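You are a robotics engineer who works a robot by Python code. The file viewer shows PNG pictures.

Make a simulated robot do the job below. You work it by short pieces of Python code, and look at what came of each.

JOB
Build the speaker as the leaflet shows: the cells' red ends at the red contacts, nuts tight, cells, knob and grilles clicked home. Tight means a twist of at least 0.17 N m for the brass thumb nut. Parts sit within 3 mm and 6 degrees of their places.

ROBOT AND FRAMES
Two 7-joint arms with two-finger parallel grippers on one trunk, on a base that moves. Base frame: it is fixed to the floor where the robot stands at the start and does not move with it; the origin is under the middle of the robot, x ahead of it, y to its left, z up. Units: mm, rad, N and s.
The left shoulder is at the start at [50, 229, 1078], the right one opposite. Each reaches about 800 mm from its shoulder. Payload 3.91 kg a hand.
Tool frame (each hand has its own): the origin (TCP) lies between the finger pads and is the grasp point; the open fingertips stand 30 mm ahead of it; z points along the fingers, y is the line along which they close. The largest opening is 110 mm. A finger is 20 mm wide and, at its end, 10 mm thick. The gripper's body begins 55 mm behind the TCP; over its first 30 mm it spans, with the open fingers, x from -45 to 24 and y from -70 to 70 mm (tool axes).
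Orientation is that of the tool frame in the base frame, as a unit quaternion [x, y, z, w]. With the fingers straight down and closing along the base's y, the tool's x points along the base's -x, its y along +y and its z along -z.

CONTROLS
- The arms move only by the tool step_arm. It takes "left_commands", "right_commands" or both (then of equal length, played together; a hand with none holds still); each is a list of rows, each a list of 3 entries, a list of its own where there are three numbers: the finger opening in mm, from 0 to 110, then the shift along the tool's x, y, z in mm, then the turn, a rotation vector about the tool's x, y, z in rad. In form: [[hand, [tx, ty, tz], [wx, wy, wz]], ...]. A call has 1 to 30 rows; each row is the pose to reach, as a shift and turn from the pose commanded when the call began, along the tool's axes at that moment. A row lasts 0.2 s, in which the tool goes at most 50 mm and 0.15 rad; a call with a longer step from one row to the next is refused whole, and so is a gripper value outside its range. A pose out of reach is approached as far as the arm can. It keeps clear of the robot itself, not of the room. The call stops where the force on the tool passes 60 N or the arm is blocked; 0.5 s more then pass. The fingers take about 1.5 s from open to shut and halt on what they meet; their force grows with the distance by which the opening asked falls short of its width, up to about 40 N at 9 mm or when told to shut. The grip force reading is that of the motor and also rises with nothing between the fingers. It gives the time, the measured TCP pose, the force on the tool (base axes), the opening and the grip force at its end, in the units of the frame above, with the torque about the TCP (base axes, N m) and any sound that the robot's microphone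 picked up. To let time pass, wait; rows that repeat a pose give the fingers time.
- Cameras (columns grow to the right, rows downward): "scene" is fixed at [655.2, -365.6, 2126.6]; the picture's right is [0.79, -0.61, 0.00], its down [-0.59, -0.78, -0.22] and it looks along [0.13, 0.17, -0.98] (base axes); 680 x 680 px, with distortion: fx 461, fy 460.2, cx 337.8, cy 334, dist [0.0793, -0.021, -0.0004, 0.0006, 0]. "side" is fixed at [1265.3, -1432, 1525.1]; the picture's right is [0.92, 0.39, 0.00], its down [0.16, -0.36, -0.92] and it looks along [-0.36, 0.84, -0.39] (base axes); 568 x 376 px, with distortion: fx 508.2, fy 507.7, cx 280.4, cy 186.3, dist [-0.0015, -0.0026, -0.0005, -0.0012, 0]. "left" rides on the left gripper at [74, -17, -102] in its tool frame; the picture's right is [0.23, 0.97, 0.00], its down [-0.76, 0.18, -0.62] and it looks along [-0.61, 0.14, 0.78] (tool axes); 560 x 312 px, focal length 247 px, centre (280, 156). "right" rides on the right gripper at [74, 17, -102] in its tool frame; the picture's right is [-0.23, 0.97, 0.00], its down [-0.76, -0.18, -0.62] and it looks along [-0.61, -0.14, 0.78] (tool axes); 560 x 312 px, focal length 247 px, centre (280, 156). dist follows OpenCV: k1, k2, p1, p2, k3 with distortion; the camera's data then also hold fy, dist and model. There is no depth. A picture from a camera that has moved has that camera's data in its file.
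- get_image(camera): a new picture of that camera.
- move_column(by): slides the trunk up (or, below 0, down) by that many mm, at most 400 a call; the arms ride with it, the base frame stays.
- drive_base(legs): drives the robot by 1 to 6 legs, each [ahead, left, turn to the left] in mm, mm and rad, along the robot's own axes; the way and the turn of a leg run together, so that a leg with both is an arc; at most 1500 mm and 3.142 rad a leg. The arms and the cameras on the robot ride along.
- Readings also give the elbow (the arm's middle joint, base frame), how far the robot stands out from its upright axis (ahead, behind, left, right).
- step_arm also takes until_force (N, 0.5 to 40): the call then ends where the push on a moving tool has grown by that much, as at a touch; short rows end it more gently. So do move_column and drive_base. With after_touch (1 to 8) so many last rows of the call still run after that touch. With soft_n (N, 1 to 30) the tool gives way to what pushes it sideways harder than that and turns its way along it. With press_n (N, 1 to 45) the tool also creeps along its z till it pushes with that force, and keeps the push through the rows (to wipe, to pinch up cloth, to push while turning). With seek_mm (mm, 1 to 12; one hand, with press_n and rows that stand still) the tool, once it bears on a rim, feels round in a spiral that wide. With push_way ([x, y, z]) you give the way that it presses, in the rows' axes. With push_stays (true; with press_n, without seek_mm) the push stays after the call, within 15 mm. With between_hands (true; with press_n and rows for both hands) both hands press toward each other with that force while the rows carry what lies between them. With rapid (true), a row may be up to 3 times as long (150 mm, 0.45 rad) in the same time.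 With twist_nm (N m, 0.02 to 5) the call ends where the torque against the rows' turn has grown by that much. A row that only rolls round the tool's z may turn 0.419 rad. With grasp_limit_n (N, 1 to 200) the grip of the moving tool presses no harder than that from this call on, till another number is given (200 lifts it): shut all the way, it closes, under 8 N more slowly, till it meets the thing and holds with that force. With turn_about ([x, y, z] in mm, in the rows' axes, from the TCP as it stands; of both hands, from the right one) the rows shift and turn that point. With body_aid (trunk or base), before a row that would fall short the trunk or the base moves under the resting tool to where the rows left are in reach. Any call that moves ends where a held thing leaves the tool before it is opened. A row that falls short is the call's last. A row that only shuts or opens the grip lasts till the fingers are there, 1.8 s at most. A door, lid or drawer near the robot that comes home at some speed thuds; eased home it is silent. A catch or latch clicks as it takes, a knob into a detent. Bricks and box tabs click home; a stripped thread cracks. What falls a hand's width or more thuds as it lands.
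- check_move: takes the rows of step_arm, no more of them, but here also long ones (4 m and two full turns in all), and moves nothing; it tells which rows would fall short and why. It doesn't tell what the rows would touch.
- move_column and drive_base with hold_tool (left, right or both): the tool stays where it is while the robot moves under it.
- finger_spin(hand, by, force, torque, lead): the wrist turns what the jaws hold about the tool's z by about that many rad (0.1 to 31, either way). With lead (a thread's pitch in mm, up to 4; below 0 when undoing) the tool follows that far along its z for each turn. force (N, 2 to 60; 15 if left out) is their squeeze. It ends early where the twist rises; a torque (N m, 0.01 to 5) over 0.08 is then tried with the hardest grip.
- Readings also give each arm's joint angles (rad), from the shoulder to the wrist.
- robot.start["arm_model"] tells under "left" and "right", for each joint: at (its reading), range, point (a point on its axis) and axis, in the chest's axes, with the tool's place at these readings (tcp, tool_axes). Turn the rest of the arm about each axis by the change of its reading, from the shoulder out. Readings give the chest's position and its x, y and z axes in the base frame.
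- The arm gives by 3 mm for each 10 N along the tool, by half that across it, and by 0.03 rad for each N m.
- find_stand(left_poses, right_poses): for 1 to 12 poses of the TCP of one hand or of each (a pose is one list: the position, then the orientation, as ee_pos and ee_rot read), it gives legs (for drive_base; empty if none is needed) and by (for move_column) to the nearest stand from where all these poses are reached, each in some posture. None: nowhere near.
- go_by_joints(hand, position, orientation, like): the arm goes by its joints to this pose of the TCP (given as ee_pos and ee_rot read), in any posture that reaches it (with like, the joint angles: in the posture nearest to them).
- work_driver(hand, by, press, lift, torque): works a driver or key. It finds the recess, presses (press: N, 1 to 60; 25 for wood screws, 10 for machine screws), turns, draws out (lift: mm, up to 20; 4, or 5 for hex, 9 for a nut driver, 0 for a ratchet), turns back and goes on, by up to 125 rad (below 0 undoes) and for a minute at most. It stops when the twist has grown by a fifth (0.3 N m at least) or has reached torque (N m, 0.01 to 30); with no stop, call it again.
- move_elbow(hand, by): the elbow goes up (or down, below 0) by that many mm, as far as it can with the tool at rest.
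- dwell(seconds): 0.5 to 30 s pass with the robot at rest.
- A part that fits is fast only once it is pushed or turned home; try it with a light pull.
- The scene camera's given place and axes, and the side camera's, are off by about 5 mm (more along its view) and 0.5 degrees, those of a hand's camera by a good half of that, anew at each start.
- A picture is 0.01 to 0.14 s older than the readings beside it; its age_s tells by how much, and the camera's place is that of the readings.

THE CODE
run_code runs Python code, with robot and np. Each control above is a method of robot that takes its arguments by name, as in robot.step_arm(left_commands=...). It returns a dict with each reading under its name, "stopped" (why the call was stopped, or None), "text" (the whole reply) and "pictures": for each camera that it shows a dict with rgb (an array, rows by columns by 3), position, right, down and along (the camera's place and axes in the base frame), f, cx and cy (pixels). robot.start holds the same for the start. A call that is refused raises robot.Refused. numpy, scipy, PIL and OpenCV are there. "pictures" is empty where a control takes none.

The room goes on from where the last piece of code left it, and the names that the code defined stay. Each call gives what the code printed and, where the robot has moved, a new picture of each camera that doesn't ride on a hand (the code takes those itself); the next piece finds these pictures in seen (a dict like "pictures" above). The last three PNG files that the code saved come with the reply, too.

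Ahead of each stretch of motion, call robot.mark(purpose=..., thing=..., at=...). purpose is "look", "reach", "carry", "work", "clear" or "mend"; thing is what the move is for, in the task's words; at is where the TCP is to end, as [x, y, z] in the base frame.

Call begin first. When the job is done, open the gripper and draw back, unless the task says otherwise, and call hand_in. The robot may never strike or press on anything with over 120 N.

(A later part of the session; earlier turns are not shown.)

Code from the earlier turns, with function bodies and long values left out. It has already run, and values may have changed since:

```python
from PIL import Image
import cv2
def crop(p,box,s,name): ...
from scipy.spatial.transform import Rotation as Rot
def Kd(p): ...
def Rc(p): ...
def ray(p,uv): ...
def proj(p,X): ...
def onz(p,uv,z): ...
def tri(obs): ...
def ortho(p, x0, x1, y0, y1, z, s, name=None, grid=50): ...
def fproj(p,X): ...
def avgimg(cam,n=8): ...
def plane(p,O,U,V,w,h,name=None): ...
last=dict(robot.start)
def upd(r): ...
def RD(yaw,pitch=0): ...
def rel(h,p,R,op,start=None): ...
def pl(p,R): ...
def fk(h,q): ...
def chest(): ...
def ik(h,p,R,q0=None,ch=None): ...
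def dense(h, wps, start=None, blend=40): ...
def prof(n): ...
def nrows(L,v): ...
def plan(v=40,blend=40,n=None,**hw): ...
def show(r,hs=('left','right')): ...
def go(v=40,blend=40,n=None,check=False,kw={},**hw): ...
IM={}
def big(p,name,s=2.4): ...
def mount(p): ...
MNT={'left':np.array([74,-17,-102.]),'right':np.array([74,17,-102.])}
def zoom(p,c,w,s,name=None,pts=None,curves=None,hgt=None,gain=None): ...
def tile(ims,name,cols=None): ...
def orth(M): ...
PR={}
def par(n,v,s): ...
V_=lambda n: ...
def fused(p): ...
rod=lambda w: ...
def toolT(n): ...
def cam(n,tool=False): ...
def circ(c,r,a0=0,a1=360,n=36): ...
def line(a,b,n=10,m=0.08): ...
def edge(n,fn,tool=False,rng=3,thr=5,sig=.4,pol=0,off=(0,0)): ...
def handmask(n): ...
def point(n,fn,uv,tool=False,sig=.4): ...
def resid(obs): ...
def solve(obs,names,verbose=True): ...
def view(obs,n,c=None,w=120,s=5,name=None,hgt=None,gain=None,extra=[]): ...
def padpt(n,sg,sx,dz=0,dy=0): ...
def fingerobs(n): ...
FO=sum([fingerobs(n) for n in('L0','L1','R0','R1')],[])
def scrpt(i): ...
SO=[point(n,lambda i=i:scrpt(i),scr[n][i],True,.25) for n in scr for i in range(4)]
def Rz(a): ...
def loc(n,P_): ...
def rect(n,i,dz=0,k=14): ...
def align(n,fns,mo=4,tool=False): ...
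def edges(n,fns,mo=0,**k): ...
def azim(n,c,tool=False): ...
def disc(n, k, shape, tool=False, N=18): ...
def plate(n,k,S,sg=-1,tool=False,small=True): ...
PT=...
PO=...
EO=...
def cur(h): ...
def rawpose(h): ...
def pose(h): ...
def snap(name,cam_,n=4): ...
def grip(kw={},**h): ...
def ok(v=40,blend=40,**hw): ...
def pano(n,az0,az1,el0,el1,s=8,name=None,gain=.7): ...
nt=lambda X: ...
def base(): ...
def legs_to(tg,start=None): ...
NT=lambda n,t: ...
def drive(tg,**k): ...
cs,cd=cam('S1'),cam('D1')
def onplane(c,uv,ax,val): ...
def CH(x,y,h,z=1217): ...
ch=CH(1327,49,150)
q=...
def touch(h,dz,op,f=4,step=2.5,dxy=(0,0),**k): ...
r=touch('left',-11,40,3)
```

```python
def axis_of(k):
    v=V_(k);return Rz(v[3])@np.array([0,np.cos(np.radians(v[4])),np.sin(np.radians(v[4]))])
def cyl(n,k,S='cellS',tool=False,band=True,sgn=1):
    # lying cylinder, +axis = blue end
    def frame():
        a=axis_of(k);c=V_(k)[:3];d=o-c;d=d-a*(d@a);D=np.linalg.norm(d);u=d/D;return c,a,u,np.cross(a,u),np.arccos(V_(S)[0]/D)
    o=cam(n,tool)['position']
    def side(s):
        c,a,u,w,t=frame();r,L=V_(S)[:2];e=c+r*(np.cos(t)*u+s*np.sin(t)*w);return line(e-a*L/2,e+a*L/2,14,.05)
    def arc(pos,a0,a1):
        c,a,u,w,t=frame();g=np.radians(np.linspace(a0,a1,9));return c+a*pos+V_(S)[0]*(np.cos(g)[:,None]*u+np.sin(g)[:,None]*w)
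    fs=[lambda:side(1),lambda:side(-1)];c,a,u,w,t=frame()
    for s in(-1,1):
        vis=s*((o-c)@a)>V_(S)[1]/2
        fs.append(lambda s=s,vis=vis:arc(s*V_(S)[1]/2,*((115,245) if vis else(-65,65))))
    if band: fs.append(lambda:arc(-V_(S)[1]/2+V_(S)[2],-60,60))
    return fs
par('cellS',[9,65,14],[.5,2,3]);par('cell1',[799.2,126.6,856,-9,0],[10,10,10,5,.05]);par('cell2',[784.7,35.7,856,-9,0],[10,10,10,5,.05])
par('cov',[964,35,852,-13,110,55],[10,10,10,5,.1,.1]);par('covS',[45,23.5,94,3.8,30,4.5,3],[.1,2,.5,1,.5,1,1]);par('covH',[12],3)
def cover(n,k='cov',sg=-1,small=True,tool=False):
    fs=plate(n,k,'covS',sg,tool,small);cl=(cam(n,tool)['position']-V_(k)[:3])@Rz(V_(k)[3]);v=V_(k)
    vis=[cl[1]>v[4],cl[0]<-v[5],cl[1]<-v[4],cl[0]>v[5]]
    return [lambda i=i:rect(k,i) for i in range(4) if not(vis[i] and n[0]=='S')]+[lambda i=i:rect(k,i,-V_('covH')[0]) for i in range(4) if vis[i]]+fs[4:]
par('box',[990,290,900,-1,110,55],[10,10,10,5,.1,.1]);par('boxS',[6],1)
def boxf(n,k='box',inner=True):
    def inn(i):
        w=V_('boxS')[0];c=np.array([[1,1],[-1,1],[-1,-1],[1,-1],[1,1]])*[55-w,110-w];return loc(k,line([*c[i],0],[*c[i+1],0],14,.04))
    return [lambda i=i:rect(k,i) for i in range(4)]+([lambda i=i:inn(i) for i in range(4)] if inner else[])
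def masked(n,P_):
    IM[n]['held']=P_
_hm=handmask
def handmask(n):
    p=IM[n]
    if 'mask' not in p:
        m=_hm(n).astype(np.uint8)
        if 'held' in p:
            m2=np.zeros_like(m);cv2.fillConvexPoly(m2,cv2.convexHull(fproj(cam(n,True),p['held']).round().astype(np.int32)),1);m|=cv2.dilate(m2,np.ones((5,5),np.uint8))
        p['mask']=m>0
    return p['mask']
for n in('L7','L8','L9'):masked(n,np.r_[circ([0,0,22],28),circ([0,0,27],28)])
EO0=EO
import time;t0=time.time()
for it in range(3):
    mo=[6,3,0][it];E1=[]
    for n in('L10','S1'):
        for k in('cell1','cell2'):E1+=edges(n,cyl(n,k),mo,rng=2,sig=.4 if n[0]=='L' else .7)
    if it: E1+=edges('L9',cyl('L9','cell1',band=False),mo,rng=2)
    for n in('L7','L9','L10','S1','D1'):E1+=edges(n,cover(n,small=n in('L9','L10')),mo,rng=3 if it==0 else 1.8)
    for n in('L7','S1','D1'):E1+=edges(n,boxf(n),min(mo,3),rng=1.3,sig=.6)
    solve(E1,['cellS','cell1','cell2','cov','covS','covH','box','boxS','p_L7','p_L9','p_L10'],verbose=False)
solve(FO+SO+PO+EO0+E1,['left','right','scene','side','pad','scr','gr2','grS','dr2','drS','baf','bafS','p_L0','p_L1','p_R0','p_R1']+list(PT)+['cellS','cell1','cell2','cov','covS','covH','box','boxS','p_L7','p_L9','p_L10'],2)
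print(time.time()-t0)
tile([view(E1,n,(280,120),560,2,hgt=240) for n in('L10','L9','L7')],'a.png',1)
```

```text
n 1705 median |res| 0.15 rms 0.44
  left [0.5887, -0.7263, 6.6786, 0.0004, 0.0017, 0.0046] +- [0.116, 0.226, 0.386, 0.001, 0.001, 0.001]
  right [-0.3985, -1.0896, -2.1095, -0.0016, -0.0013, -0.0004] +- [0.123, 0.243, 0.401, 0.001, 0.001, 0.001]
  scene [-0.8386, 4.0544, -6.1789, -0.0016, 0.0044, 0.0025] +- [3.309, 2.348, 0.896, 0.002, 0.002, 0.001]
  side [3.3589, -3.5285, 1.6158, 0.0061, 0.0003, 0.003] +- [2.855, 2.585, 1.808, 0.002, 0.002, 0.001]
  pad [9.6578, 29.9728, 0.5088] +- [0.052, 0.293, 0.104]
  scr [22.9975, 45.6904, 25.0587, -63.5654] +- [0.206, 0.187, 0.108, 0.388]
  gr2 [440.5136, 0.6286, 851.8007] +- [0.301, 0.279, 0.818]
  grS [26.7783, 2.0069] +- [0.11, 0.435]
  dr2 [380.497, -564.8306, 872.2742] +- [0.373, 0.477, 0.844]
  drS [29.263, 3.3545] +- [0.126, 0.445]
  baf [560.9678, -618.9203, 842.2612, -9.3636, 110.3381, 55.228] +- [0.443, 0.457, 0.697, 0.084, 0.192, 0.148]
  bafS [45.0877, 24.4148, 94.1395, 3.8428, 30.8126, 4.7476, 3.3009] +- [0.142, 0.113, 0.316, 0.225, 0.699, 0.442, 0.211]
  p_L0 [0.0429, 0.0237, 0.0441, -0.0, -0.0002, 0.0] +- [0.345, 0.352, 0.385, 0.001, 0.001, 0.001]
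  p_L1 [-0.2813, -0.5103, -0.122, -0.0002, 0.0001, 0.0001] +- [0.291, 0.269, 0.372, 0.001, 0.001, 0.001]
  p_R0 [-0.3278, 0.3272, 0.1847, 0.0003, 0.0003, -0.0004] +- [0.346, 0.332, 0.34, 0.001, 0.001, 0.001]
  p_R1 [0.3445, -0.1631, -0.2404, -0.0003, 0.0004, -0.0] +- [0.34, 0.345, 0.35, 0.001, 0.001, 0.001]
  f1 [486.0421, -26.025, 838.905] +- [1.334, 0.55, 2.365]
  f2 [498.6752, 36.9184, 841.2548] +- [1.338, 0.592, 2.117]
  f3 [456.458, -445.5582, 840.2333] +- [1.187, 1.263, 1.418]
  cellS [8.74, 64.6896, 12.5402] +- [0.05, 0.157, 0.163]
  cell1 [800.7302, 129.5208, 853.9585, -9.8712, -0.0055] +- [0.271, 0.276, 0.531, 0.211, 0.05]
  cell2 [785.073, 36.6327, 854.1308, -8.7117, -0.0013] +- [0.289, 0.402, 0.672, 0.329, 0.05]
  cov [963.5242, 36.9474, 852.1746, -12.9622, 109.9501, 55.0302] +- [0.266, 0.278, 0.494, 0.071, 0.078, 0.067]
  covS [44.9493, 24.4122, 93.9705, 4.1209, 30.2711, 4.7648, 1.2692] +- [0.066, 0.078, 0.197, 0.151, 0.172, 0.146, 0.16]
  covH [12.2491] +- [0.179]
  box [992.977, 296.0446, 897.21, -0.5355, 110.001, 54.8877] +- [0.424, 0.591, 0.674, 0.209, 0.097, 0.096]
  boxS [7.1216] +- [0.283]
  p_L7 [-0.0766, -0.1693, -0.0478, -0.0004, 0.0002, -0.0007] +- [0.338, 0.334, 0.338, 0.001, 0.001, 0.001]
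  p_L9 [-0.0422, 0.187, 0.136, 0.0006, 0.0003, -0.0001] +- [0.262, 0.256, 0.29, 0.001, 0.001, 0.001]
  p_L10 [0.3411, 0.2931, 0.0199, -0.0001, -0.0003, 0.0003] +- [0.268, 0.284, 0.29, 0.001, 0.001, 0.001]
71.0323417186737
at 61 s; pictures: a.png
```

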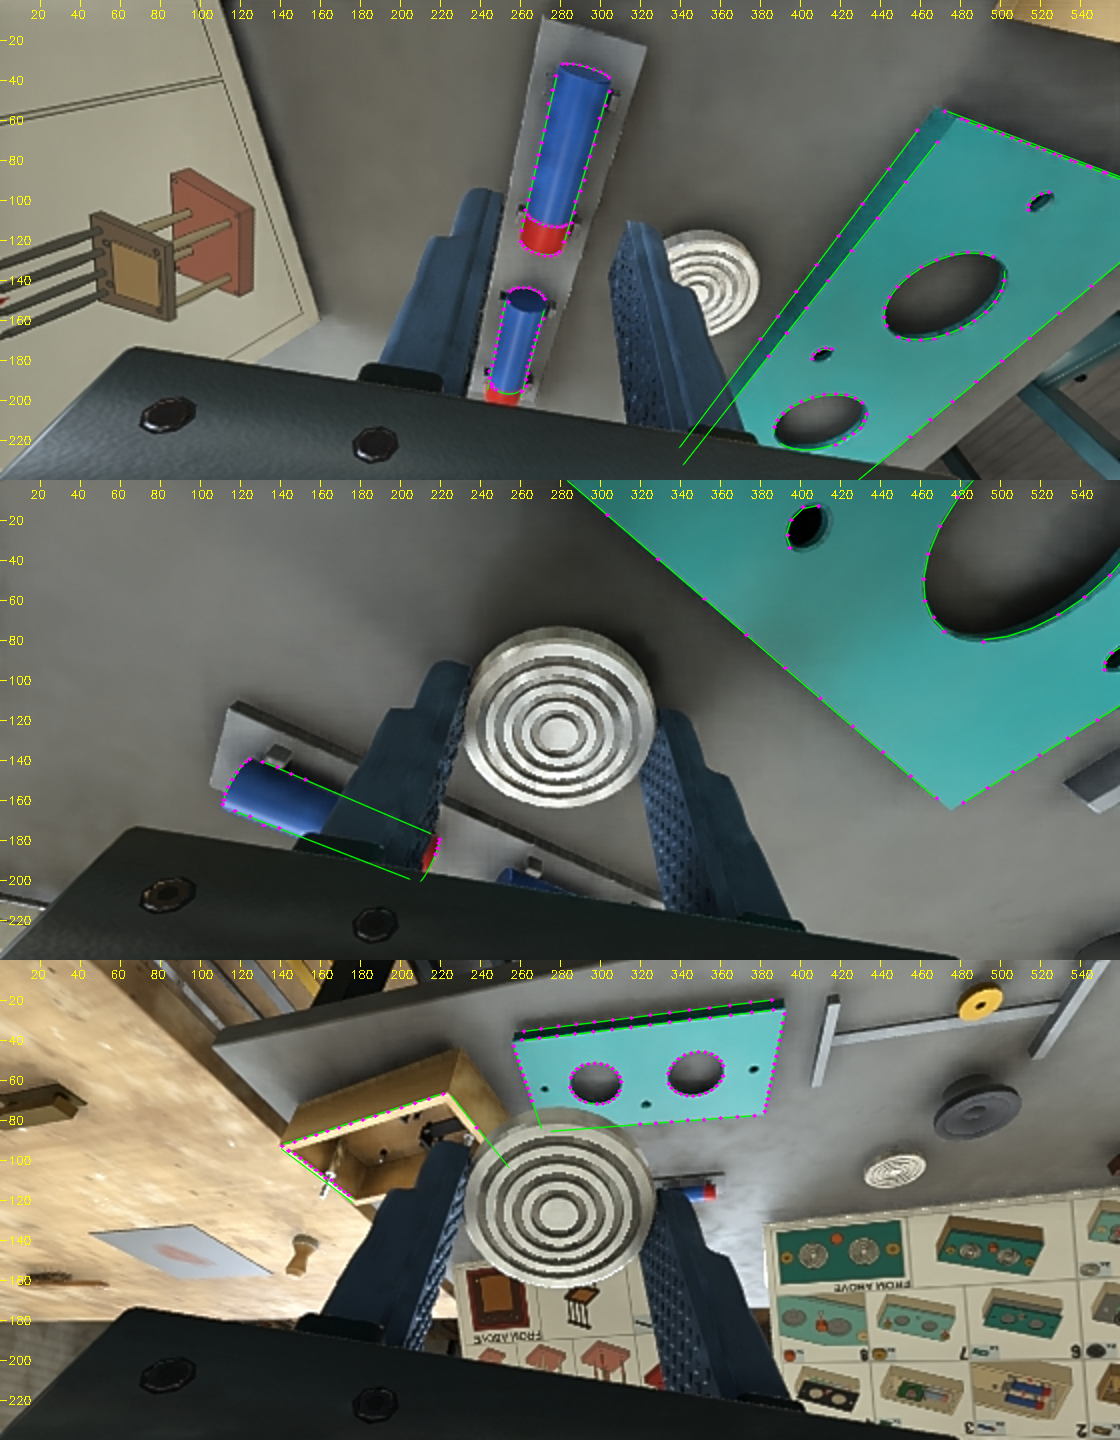

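```python
def three(n):
    p=IM[n];h=p['cam'];a,b,_=fk(h,p['q']);c,Rc_=p['chest'];t=toolT(n)[0]
    print(n,t,'read',p['tcp'][0]-t,'fk',Rc_.apply(a)+c-t,'cam',np.array(p['position'])-p['tcp'][1].apply(MNT[h])-t)
for n in('L2','L3','R2','R3','L7','L8','L9','L10'):three(n)
robot.mark(purpose='reach',thing='first cell',at=[800.7,129.5,879])
go(v=15,left=[([800.7,129.5,905],RD(260.4),30),([800.7,129.5,879],RD(260.4),30)])
snap('L11','left');three('L11')
E2=edges('L11',cyl('L11','cell1'),3,rng=2)+edges('L11',cover('L11'),2,rng=2)
solve(E1+E2,['cellS','cell1','p_L11','p_L10'],2)
t,R=toolT('L11');print(R.T@(V_('cell1')[:3]-t))
view(E2,'L11',(280,120),560,2,'a.png',hgt=240)
```

```text
L2 [441.16    0.376 872.776] read [0.04  0.324 0.324] fk [ 0.228 -0.34  -0.488] cam [-0.189  0.107  0.234]
L3 [441.014   0.535 872.695] read [-0.114 -0.235  0.405] fk [ 0.993 -0.088 -0.093] cam [-0.84   0.397 -0.274]
R2 [ 378.057 -566.646  892.59 ] read [-0.457  0.646 -0.19 ] fk [ 0.877  0.274 -0.42 ] cam [-0.306 -0.903  0.637]
R3 [ 378.169 -565.635  892.975] read [-0.769 -0.065 -0.275] fk [ 1.245 -0.138 -0.121] cam [-0.559  0.152  0.401]
L7 [1178.535  -12.109 1161.319] read [ 1.465  0.009 -1.019] fk [-0.74  -0.327  0.607] cam [-0.556  0.817  0.646]
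L8 [ 935.675  143.462 1160.897] read [-0.175  0.538 -0.597] fk [ 0.408 -0.596  0.055] cam [-0.187 -0.012  0.411]
L9 [866.493  76.874 881.65 ] read [ 0.407 -0.174 -1.35 ] fk [ 1.006 -0.625 -0.243] cam [-1.249  0.287  1.144]
L10 [800.453 127.103 930.018] read [-0.453  0.197  0.582] fk [ 0.062 -0.195 -0.277] cam [-0.808 -0.834 -0.409]
t 62.3 stopped: None
  left [801.32  129.385 878.173] yaw -99.58 z [-0.004  0.006 -1.   ] F [0.2, 0.2, 1.4] T [-0.02, -0.02, -0.04] op 30.0 g 0.1 
     q [1.449, 0.675, -1.871, 1.552, -1.67, 1.189, -0.295] elb [857.9, -142.7, 1181.7]
  * left joints allow a turn about the tool's z of [2.618, -3.316]
L11 [800.916 129.466 878.089] read [-0.116 -0.066  0.211] fk [ 0.925 -0.096 -0.043] cam [-0.724  0.295 -0.262]
n 995 median |res| 0.20 rms 0.51
  cellS [8.8692, 64.5633, 12.6312] +- [0.037, 0.112, 0.117]
  cell1 [800.7743, 129.5171, 854.0776, -9.7348, -0.0028] +- [0.08, 0.062, 0.128, 0.123, 0.049]
  p_L11 [0.7132, 0.174, 0.2018, -0.0002, -0.0002, 0.0001] +- [0.093, 0.107, 0.136, 0.001, 0.001, 0.001]
  p_L10 [0.3158, 0.2809, 0.0488, -0.0, -0.0003, 0.0004] +- [0.096, 0.102, 0.135, 0.001, 0.001, 0.0]
[-0.387 -0.698 24.215]
at 62 s; pictures: scene, side, a.png
```

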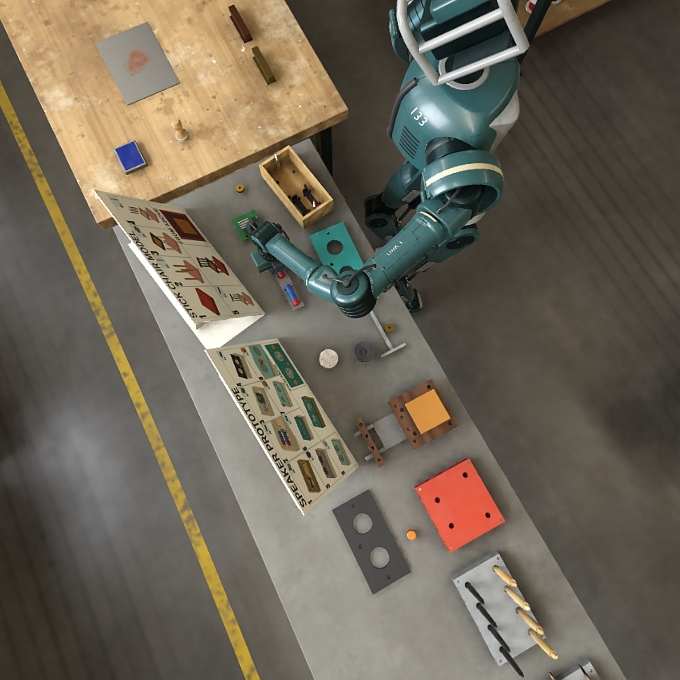

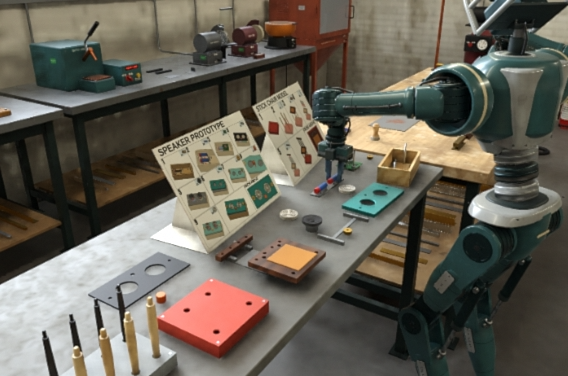

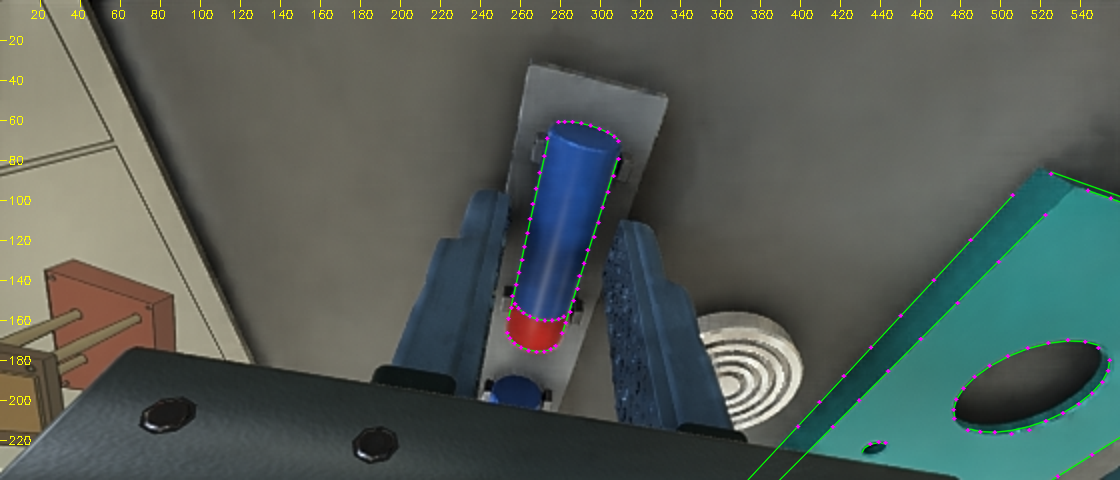

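```python
grip(left=0)
robot.mark(purpose='carry',thing='first cell',at=[973,250,882])
p,R=pose('left')
go(v=35,blend=50,left=[(p+[0,0,85],R,0),([935,245,965],RD(268),0),([972.6,250,942],RD(269.5),0)])
snap('L12','left',8);three('L12')
zoom(IM['L12'],(300,110),300,4,'a.png',hgt=220,gain=.6)
```

```text
t 63.1 stopped: None
  left [801.731 129.033 878.698] yaw -99.59 z [-0.004  0.007 -1.   ] F [0.0, -0.2, -0.8] T [0.01, 0.04, -0.01] op 16.8 g 39.6 
     q [1.45, 0.675, -1.869, 1.553, -1.669, 1.19, -0.295] elb [856.7, -146.9, 1179.2]
  * left_mean force [0.28, 0.11, 0.12]
  * right_mean force [-0.12, 0.41, -0.8]
  * left joints allow a turn about the tool's z of [2.618, -3.316]
t 65.8 stopped: None
  left [970.584 253.283 941.573] yaw -90.32 z [ 0.003 -0.004 -1.   ] F [-0.3, 0.5, 0.0] T [0.01, -0.03, -0.01] op 16.8 g 40.5 
     q [1.553, 0.271, -1.82, 1.719, -1.623, 1.325, 0.412] elb [868.0, -19.9, 1206.4]
  * left joints allow a turn about the tool's z of [3.316, -2.618]
L12 [970.701 253.229 941.562] read [ 0.199  0.471 -0.162] fk [-0.433 -0.363  0.184] cam [ 0.311 -0.157  0.026]
at 66 s; pictures: scene, side, a.png
```

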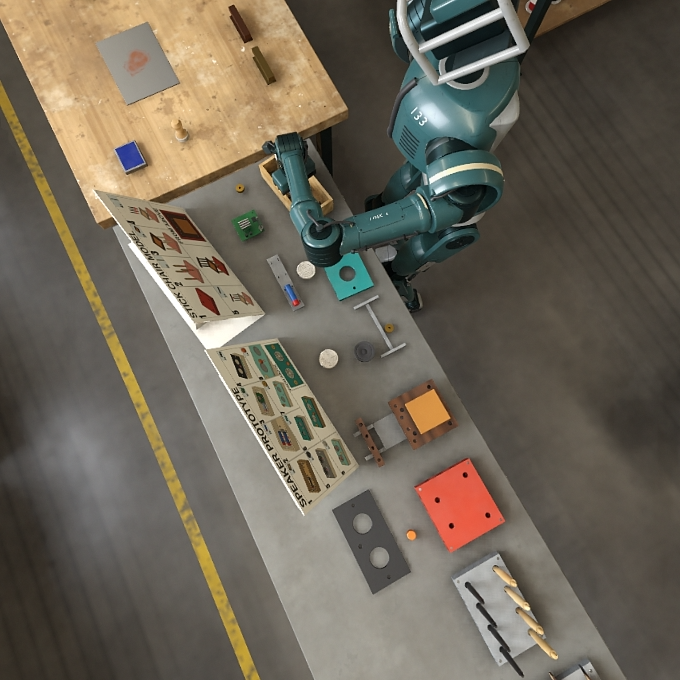

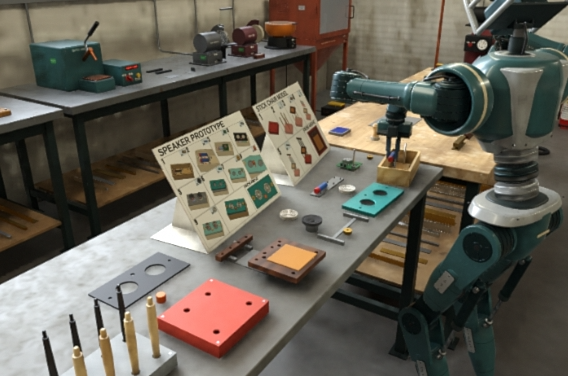

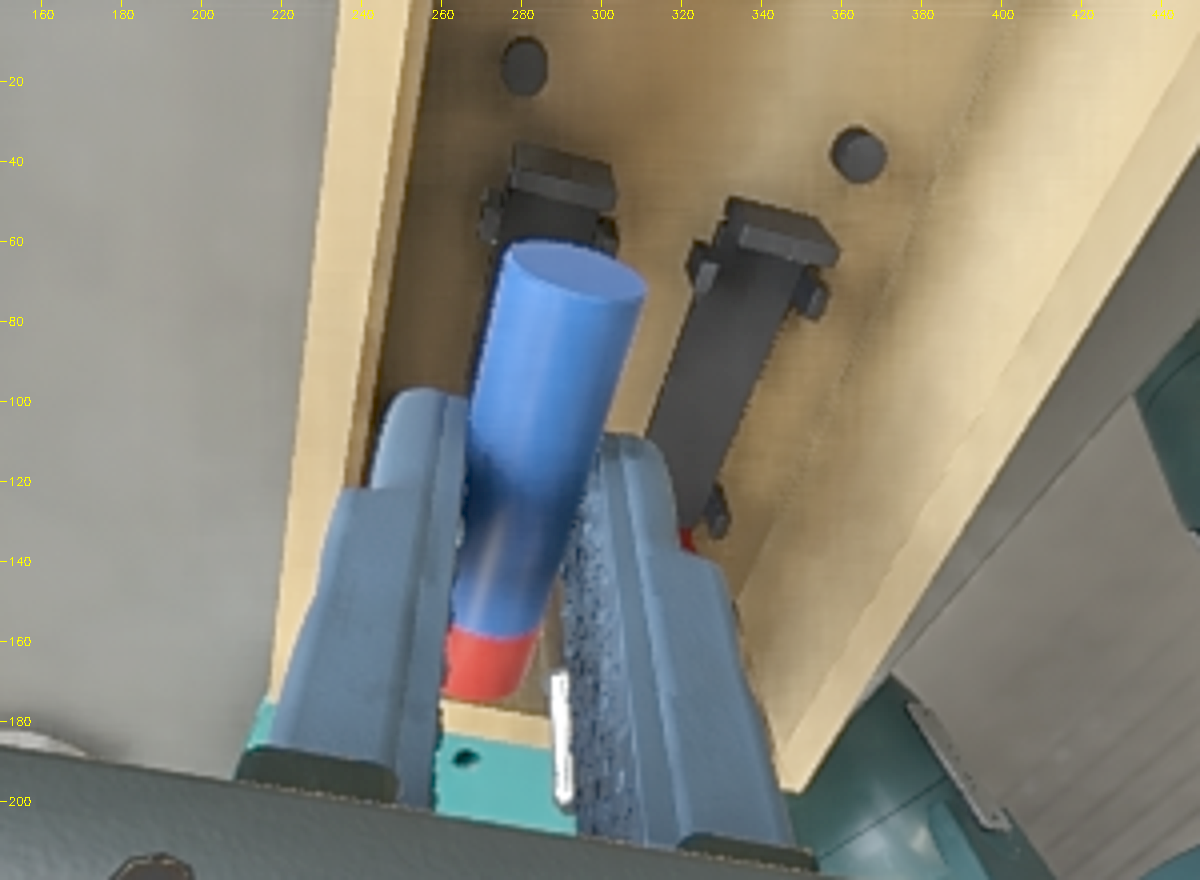

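```python
par('cellT',[-.4,0,24.2,-90,0],[2,1,2,2,2])
masked('L12',np.array([(x,y,z) for x in(-33,33) for y in(-9,9) for z in(15,33)]))
def edgesT(n,fns,**k): return [o for o in[edge(n,f,'finger',**k) for f in fns] if len(o['idx'])]
PR['cellS']['v']=np.array([9,65,12.7])
def heldcell(n):
    fs=cyl(n,'cellT',tool=True);fs=[lambda f=fs[0]:f()[8:],lambda f=fs[1]:f()[8:]]+fs[2:]
    for i in range(2):E=edgesT(n,fs,rng=2);solve(E,['cellT'],i)
    return E
ET=heldcell('L12')
for it in range(2):
    E3=edges('L12',boxf('L12'),3,rng=2);Eb=[]
    for n in('L7','S1','D1'):Eb+=edges(n,boxf(n),0,rng=1.3,sig=.8)
    Eb+=edges('L10',boxf('L10'),0,rng=3)
    solve(E3+Eb,['box','boxS','p_L12'],2*it)
a=view(E3+ET,'L12',(330,110),280,3,hgt=220,gain=.6)
b=zoom(IM['L12'],(320,50),110,10,'b.png',hgt=90,gain=.45)
Image.fromarray(a).save('a.png')
```

```text
n 30 median |res| 0.11 rms 0.47
  cellT [-0.6377, -0.0973, 25.5173, -90.0318, -0.0975] +- [0.168, 0.137, 0.386, 0.404, 0.852]
n 293 median |res| 0.21 rms 0.39
  box [992.1007, 295.4711, 898.452, -0.3009, 110.0081, 55.0073] +- [0.2, 0.281, 0.248, 0.103, 0.095, 0.08]
  boxS [8.0968] +- [0.097]
  p_L12 [-0.1666, -0.0924, -0.1899, -0.0001, 0.0001, 0.0002] +- [0.22, 0.322, 0.304, 0.001, 0.001, 0.001]
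at 66 s; pictures: b.png, a.png
```

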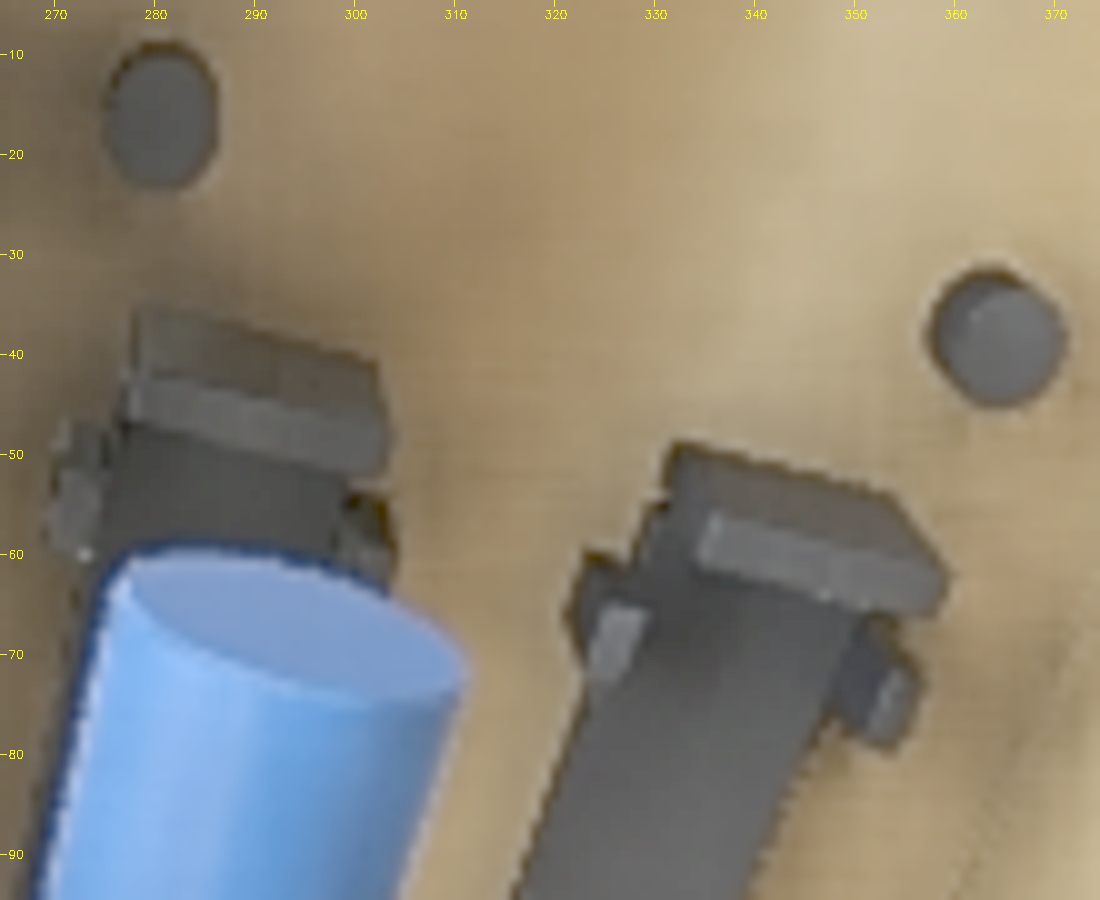

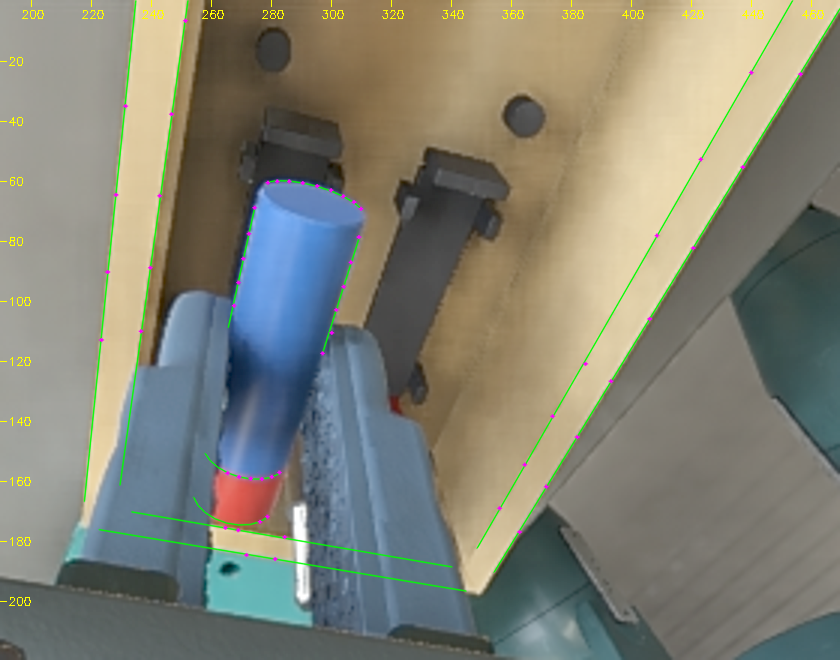

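```python
def inb(X,k='box'): v=V_(k);return (np.array(X)-v[:3])@Rz(v[3])+[0,0,v[2]]
c=cam('L12')
def byx(c,uv,x):
    a,b=inb(onz(c,uv,840)),inb(onz(c,uv,900));return a+(b-a)*(x-a[0])/(b[0]-a[0])
def byy(c,uv,y):
    a,b=inb(onz(c,uv,840)),inb(onz(c,uv,900));return a+(b-a)*(y-a[1])/(b[1]-a[1])
print('floor line',byx(c,(382,47),47),byx(c,(350,113),47),byx(c,(257,5),-47))
for nm,uvs,zs in[('bot',[(278.2,35.2),(302,41),(331.5,48.5),(354,54.2)],[844,848]),('topout',[(277.3,41.3),(303.7,47.8),(335.5,55.7),(359.5,62)],[860,864,868]),('topin',[(276.8,46.5),(302.7,52.7),(334,60.5),(358,66.7)],[860,864,868]),('clip',[(272.5,55.5),(326.2,69),(353.8,75.3),(330,130)],[855,858,861]),('base',[(318,90),(340.3,90),(322,131.7)],[846,850]),('pin',[(280.7,17.7),(365,39.3)],[850,854])]:
    for z in zs: print(nm,z,[inb(onz(c,u,z))[:2].round(1).tolist() for u in uvs])
zoom(IM['L12'],(310,160),100,8,'a.png',gain=.5)
```

```text
floor line [ 47.     -4.217 845.912] [ 47.    -61.447 843.87 ] [-47.      0.64  844.368]
bot 844 [[-28.9, -14.4], [-11.1, -14.2], [11.8, -14.2], [29.8, -14.1]]
bot 848 [[-29.1, -13.5], [-11.6, -13.3], [10.8, -13.3], [28.4, -13.2]]
topout 860 [[-29.3, -14.7], [-10.9, -14.6], [12.1, -14.5], [30.2, -14.6]]
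topout 864 [[-29.5, -13.7], [-11.5, -13.6], [11.0, -13.5], [28.7, -13.6]]
topout 868 [[-29.7, -12.7], [-12.1, -12.6], [9.9, -12.5], [27.1, -12.7]]
topin 860 [[-28.9, -18.0], [-10.6, -17.8], [12.3, -17.8], [30.5, -17.9]]
topin 864 [[-29.1, -16.9], [-11.2, -16.7], [11.2, -16.7], [29.0, -16.9]]
topin 868 [[-29.3, -15.9], [-11.8, -15.7], [10.1, -15.7], [27.5, -15.8]]
clip 855 [[-30.3, -25.9], [10.3, -26.2], [32.1, -25.9], [31.9, -75.9]]
clip 858 [[-30.4, -25.0], [9.5, -25.3], [31.0, -25.0], [30.7, -74.2]]
clip 861 [[-30.6, -24.1], [8.8, -24.4], [29.8, -24.1], [29.6, -72.5]]
base 846 [[12.1, -46.7], [29.8, -42.5], [28.8, -84.5]]
base 850 [[11.0, -45.2], [28.4, -41.0], [27.4, -82.1]]
pin 850 [[-30.0, -2.1], [31.1, -1.6]]
pin 854 [[-30.1, -1.5], [29.6, -0.9]]
at 66 s; pictures: a.png
```

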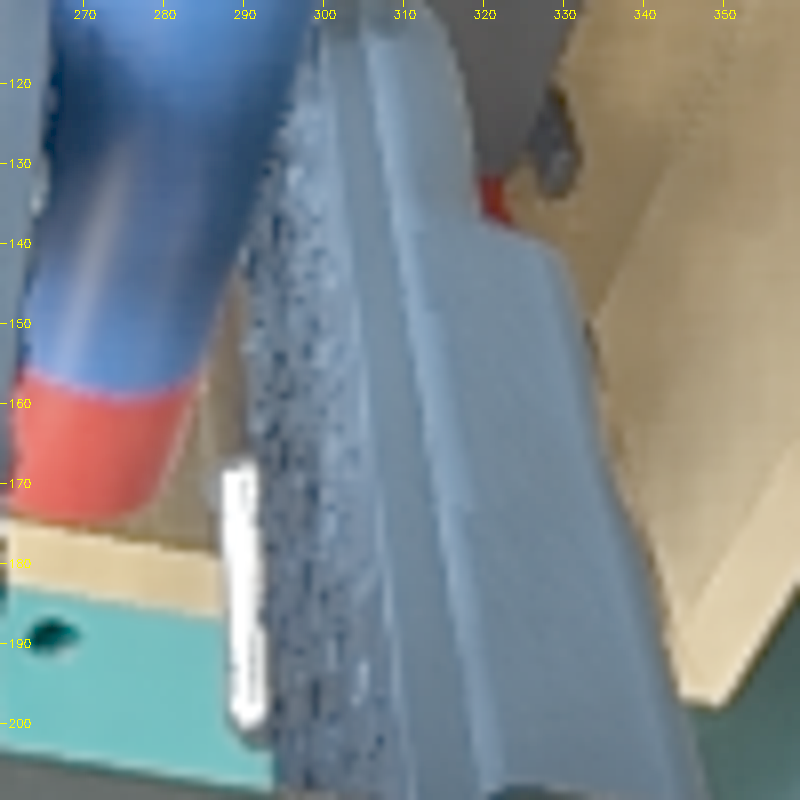

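```python
tg=loc('box',[-20,-49.8,0]);tg[2]=901;print(tg)
go(v=14,blend=10,left=[(tg+[0,0,25],RD(269.7),0),(tg,RD(269.7),0)])
snap('L13','left',8);three('L13');masked('L13',IM['L12']['held'])
par('hw',[20,9,-13.7,-16.9,863.5,845.5],[.05,.5,1,1,2,2]);par('pin',[30,-1,853,4,60],[.5,2,3,1,1])
def holdf(n,sides=(-1,1),pins=((-1,0),(1,0))):
    fs=[];z0=lambda:V_('box')[2]
    for s in sides:
        def ln(i,j,s=s): h=V_('hw');return loc('box',line([s*h[0]-h[1],h[i],h[j]-z0()],[s*h[0]+h[1],h[i],h[j]-z0()],8,.12))
        fs+=[lambda ln=ln:ln(2,4),lambda ln=ln:ln(3,4),lambda ln=ln:ln(2,5)]
        for e in(-1,1):
            def vl(s=s,e=e): h=V_('hw');return loc('box',line([s*h[0]+e*h[1],h[2],h[4]-z0()],[s*h[0]+e*h[1],h[2],h[5]-z0()],4,.2))
            if e*(inb(cam(n)['position'])[0]-(s*20+e*9))<1: fs.append(vl)
    for s,j in pins:
        cpin=lambda s=s,j=j:loc('box',[s*V_('pin')[0],V_('pin')[1]+j*V_('pin')[4],V_('pin')[2]-z0()]);a=azim(n,cpin())
        fs+=[lambda cpin=cpin,a=a:circ(cpin(),V_('pin')[3],a-75,a+75,7),lambda cpin=cpin,a=a:circ([*cpin()[:2],V_('hw')[5]],V_('pin')[3],a+105,a+255,7)]
    return fs
for it in range(3):
    E4=[]
    for n in('L12','L13'):E4+=edges(n,boxf(n)+holdf(n),2 if it==0 else 0,rng=1.6,thr=2.5)
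    solve(E4+Eb,['box','boxS','hw','pin','p_L12','p_L13'],2*(it==2))
def held_in_box(n,k='cellT'):
    t,R=toolT(n);a=R@axis_of(k);print('held at',inb(t+R@V_(k)[:3]),'axis',a@Rz(V_('box')[3]),'tcp',t)
heldcell('L13');held_in_box('L13')
view(E4,'L13',(320,85),160,7,'a.png',hgt=130,gain=.5)
```

```text
[971.839 245.777 901.   ]
t 67.1 stopped: None
  left [971.923 244.166 901.151] yaw -90.33 z [-0.004  0.002 -1.   ] F [-0.2, 0.1, -0.7] T [-0.01, -0.03, -0.01] op 16.8 g 39.6 
     q [1.484, 0.279, -1.874, 1.717, -1.712, 1.26, 0.429] elb [873.5, -25.1, 1184.0]
  * left joints allow a turn about the tool's z of [3.316, -2.618]
L13 [972.149 243.507 901.336] read [0.351 0.693 0.264] fk [-0.804  0.626 -0.634] cam [ 0.399 -1.356  0.389]
n 481 median |res| 0.15 rms 0.35
  box [992.2129, 295.2227, 898.7894, -0.3549, 110.0069, 55.0419] +- [0.178, 0.247, 0.208, 0.054, 0.095, 0.073]
  boxS [8.0874] +- [0.076]
  hw [20.005, 8.6247, -13.3514, -16.738, 865.1201, 846.5588] +- [0.046, 0.12, 0.241, 0.251, 0.43, 0.41]
  pin [30.1228, -1.2362, 854.0395, 3.9733, 60.0] +- [0.074, 0.238, 0.421, 0.061, 1.0]
  p_L12 [-0.0854, -0.3699, 0.143, -0.0001, 0.0, -0.0001] +- [0.194, 0.252, 0.258, 0.001, 0.001, 0.001]
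  p_L13 [-0.1829, 0.2622, -0.8322, -0.0005, 0.0004, 0.0004] +- [0.189, 0.243, 0.229, 0.001, 0.001, 0.001]
n 32 median |res| 0.18 rms 0.35
  cellT [-0.3757, 0.0527, 24.8024, -90.3208, -1.054] +- [0.182, 0.124, 0.429, 0.373, 0.757]
held at [-19.977 -51.921 875.701] axis [-0.006  1.     0.02 ] tcp [971.967 243.769 900.504]
at 67 s; pictures: scene, side, a.png
```

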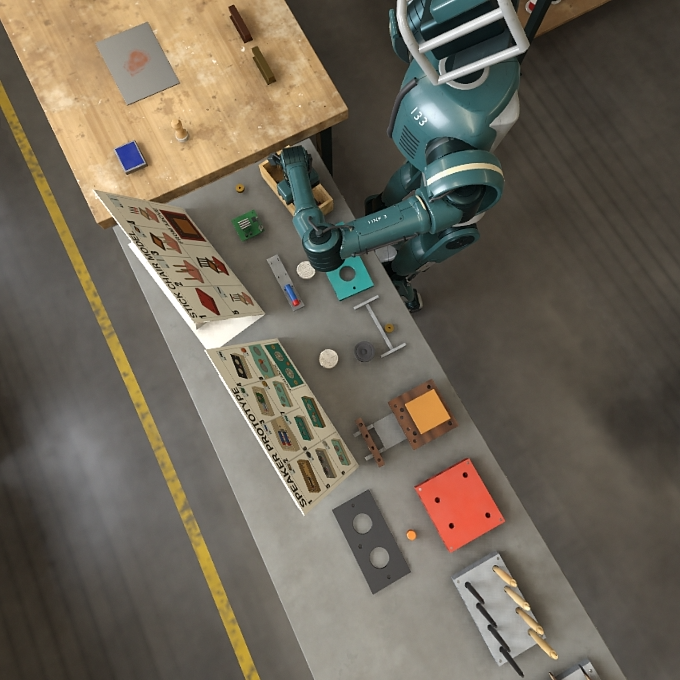

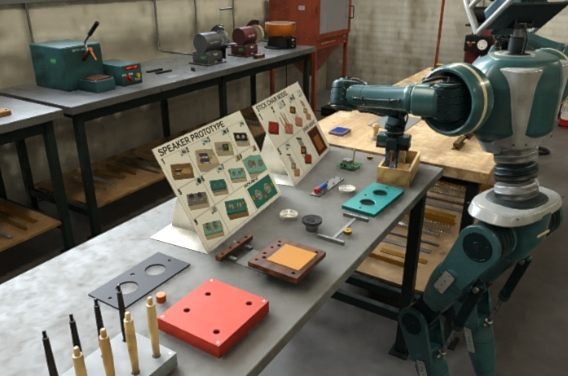

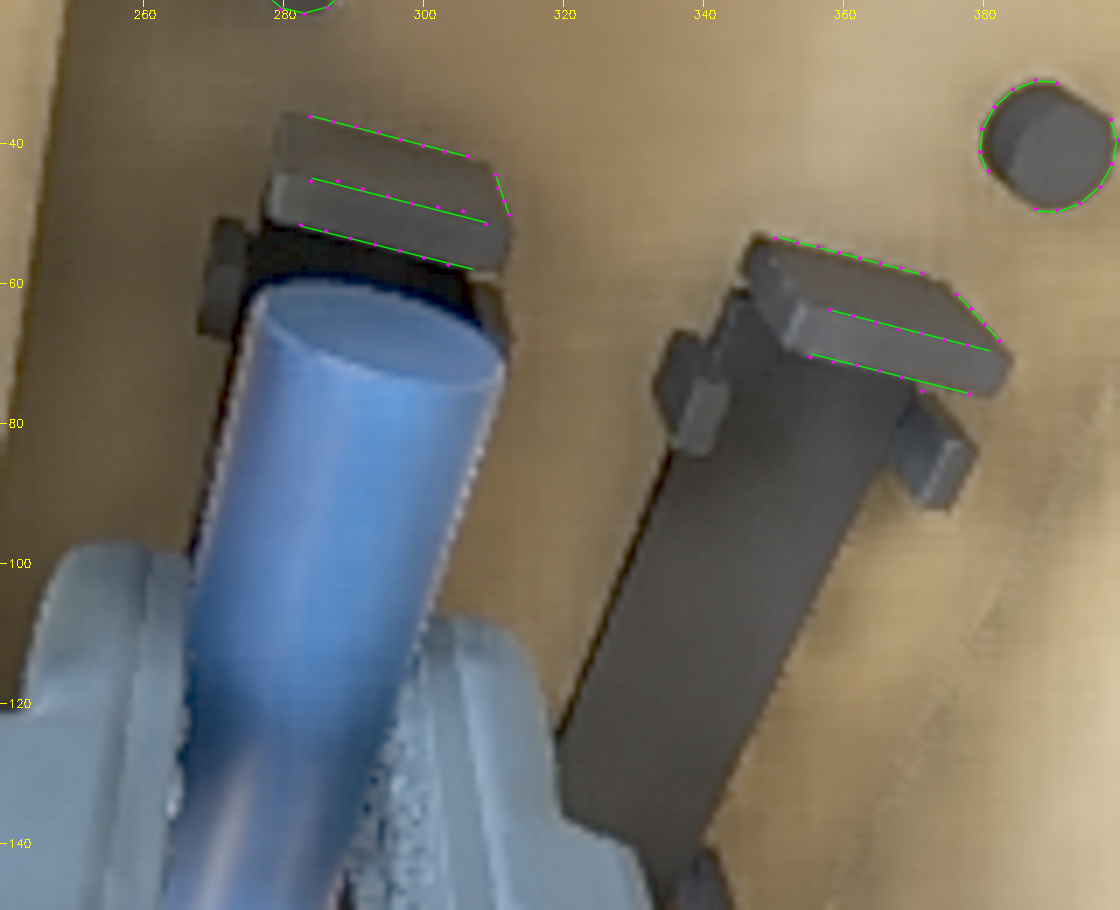

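```python
def rows_w(h,ds,op,R=None,**kw):
    p,R0_=pose(h);R=R or R0_
    r=upd(robot.step_arm(**{h+'_commands':[rel(h,p+np.array(d,float),R,op) for d in ds]},**kw));show(r,(h,));return r
def show(r,hs=('left','right')):
    print('t',r.get('time_s'),'stopped:',r['stopped'])
    for h in hs:
        p,R=pose(h); z=R.apply([0,0,1]); x=R.apply([-1,0,0])
        print(' ',h,p.round(1),'yaw %.2f'%np.degrees(np.arctan2(x[1],x[0])),'z',z[:2],'F',last[h+'_force'],'T',last[h+'_ft_torque'],'op',last[h+'_opening'],'g',last[h+'_grip_force'],'q',last[h+'_joint angles'])
    for k in r:
        if k not in robot.start and 'joints allow' not in k and not k.startswith('stopped') and not(k.endswith('mean force') and k.split('_')[0] not in hs): print('  *',k,r[k])
    for l in r['text'].split('\n'):
        if l.split(':')[0] not in r: print('  >',l)
r=rows_w('left',[(0,2.1,-.3)]+[(0,2.1,-z) for z in(1,3,5.5,8,11,14,16,18,20)],0,until_force=4)
def relook(n,fns,mo=3,names=[],h='left',**k):
    for it in range(2):
        E=edges(n,fns(n),mo if it==0 else 0,**({'rng':1.6,'thr':2.5}|k));solve(E,['p_'+n]+names,2*it)
    return E
snap('L14','left',8);masked('L14',IM['L12']['held']);E=relook('L14',lambda n:boxf(n)+holdf(n));heldcell('L14');held_in_box('L14')
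view(E,'L14',(320,105),160,6,'a.png',hgt=170,gain=.5)
```

```text
t 69.3 stopped: stopped in row 8 (left hand): the force on the tool changed by as much as was asked; the commanded pose now lies on the row's line, as far along as the tool got
  left [972.7 246.3 890.3] yaw -90.36 z [-0.004  0.002] F [0.3, -0.5, -2.3] T [0.03, -0.01, 0.0] op 16.8 g 40.3 q [1.464, 0.267, -1.883, 1.696, -1.728, 1.248, 0.426]
n 87 median |res| 0.11 rms 0.17
  p_L14 [-0.3235, -0.6841, -0.3162, -0.0006, 0.0002, -0.0005] +- [0.045, 0.048, 0.082, 0.001, 0.001, 0.001]
n 28 median |res| 0.39 rms 0.58
  cellT [-0.6197, 0.0356, 25.2004, -89.9929, -0.393] +- [0.279, 0.134, 0.531, 0.372, 0.8]
held at [-19.854 -50.382 864.862] axis [0.001 1.    0.008] tcp [972.122 245.551 890.063]
at 69 s; pictures: scene, side, a.png
```

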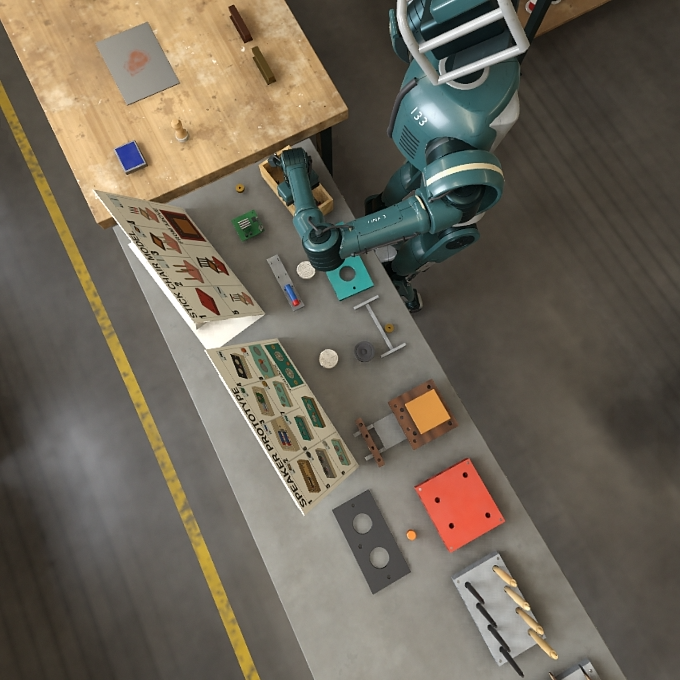

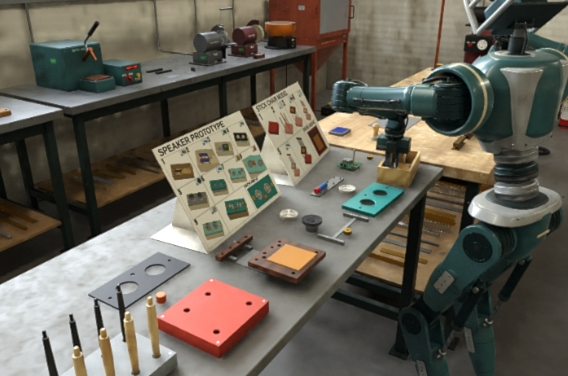

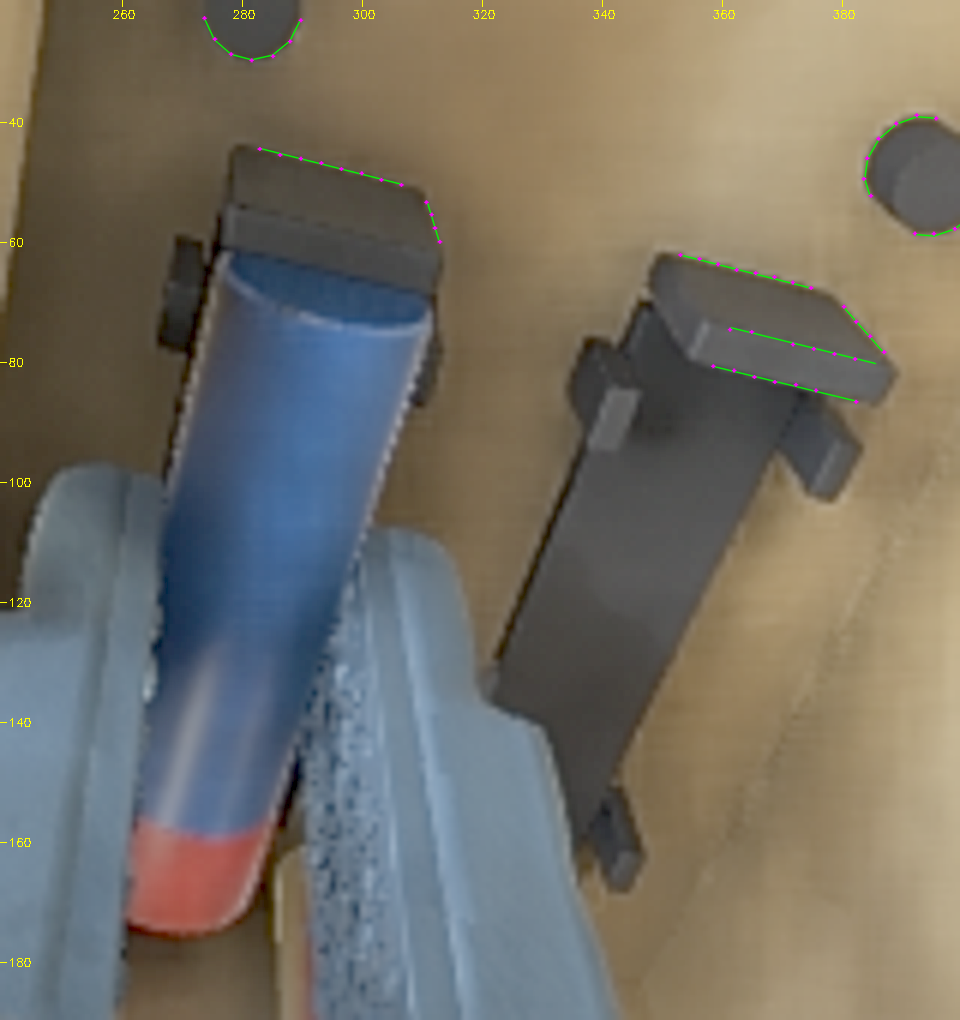

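```python
robot.mark(purpose='work',thing='first cell',at=[972,245.6,881.5])
r=rows_w('left',[(0,0,-z) for z in np.arange(2,21,2)],0,until_force=28)
snap('L15','left',8);masked('L15',IM['L12']['held']);E=relook('L15',lambda n:boxf(n)+holdf(n))
def heldcell(n,ins=False):
    fs=cyl(n,'cellT',tool=True);fs=[lambda f=fs[0]:f()[8:],lambda f=fs[1]:f()[8:]]+([fs[2],fs[4]] if ins else fs[2:])
    def top():
        a=axis_of('cellT');g=np.radians(np.linspace(-60,60,9));return V_('cellT')[:3]+a*32.5+9*(np.cos(g)[:,None]*[0,0,-1]+np.sin(g)[:,None]*[0,1,0])
    for i in range(2):E=edgesT(n,fs+[top],rng=2.5);solve(E,['cellT'],i)
    return E
ET=heldcell('L15',True);held_in_box('L15')
view(E+ET,'L15',(320,115),160,5,'a.png',hgt=170,gain=.5)
```

```text
t 72.0 stopped: stopped in row 10 (left hand): the force on the tool changed by as much as was asked; the commanded pose now lies on the row's line, as far along as the tool got
  left [972.2 246.7 883.9] yaw -90.35 z [-0.005  0.003] F [-1.5, -1.0, 3.6] T [-0.02, -0.01, 0.01] op 16.8 g 40.2 q [1.452, 0.264, -1.887, 1.684, -1.738, 1.241, 0.422]
  * heard snap
n 85 median |res| 0.11 rms 0.15
  p_L15 [-0.425, -1.1846, 0.2774, -0.0005, 0.0001, -0.0001] +- [0.045, 0.045, 0.08, 0.001, 0.001, 0.001]
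n 33 median |res| 0.16 rms 0.61
  cellT [0.7, 0.2522, 23.7099, -91.116, -1.7816] +- [0.315, 0.121, 0.539, 0.278, 0.602]
held at [-19.995 -49.012 860.693] axis [-0.02   0.999  0.034] tcp [971.787 245.576 884.402]
at 72 s; pictures: scene, side, a.png
```

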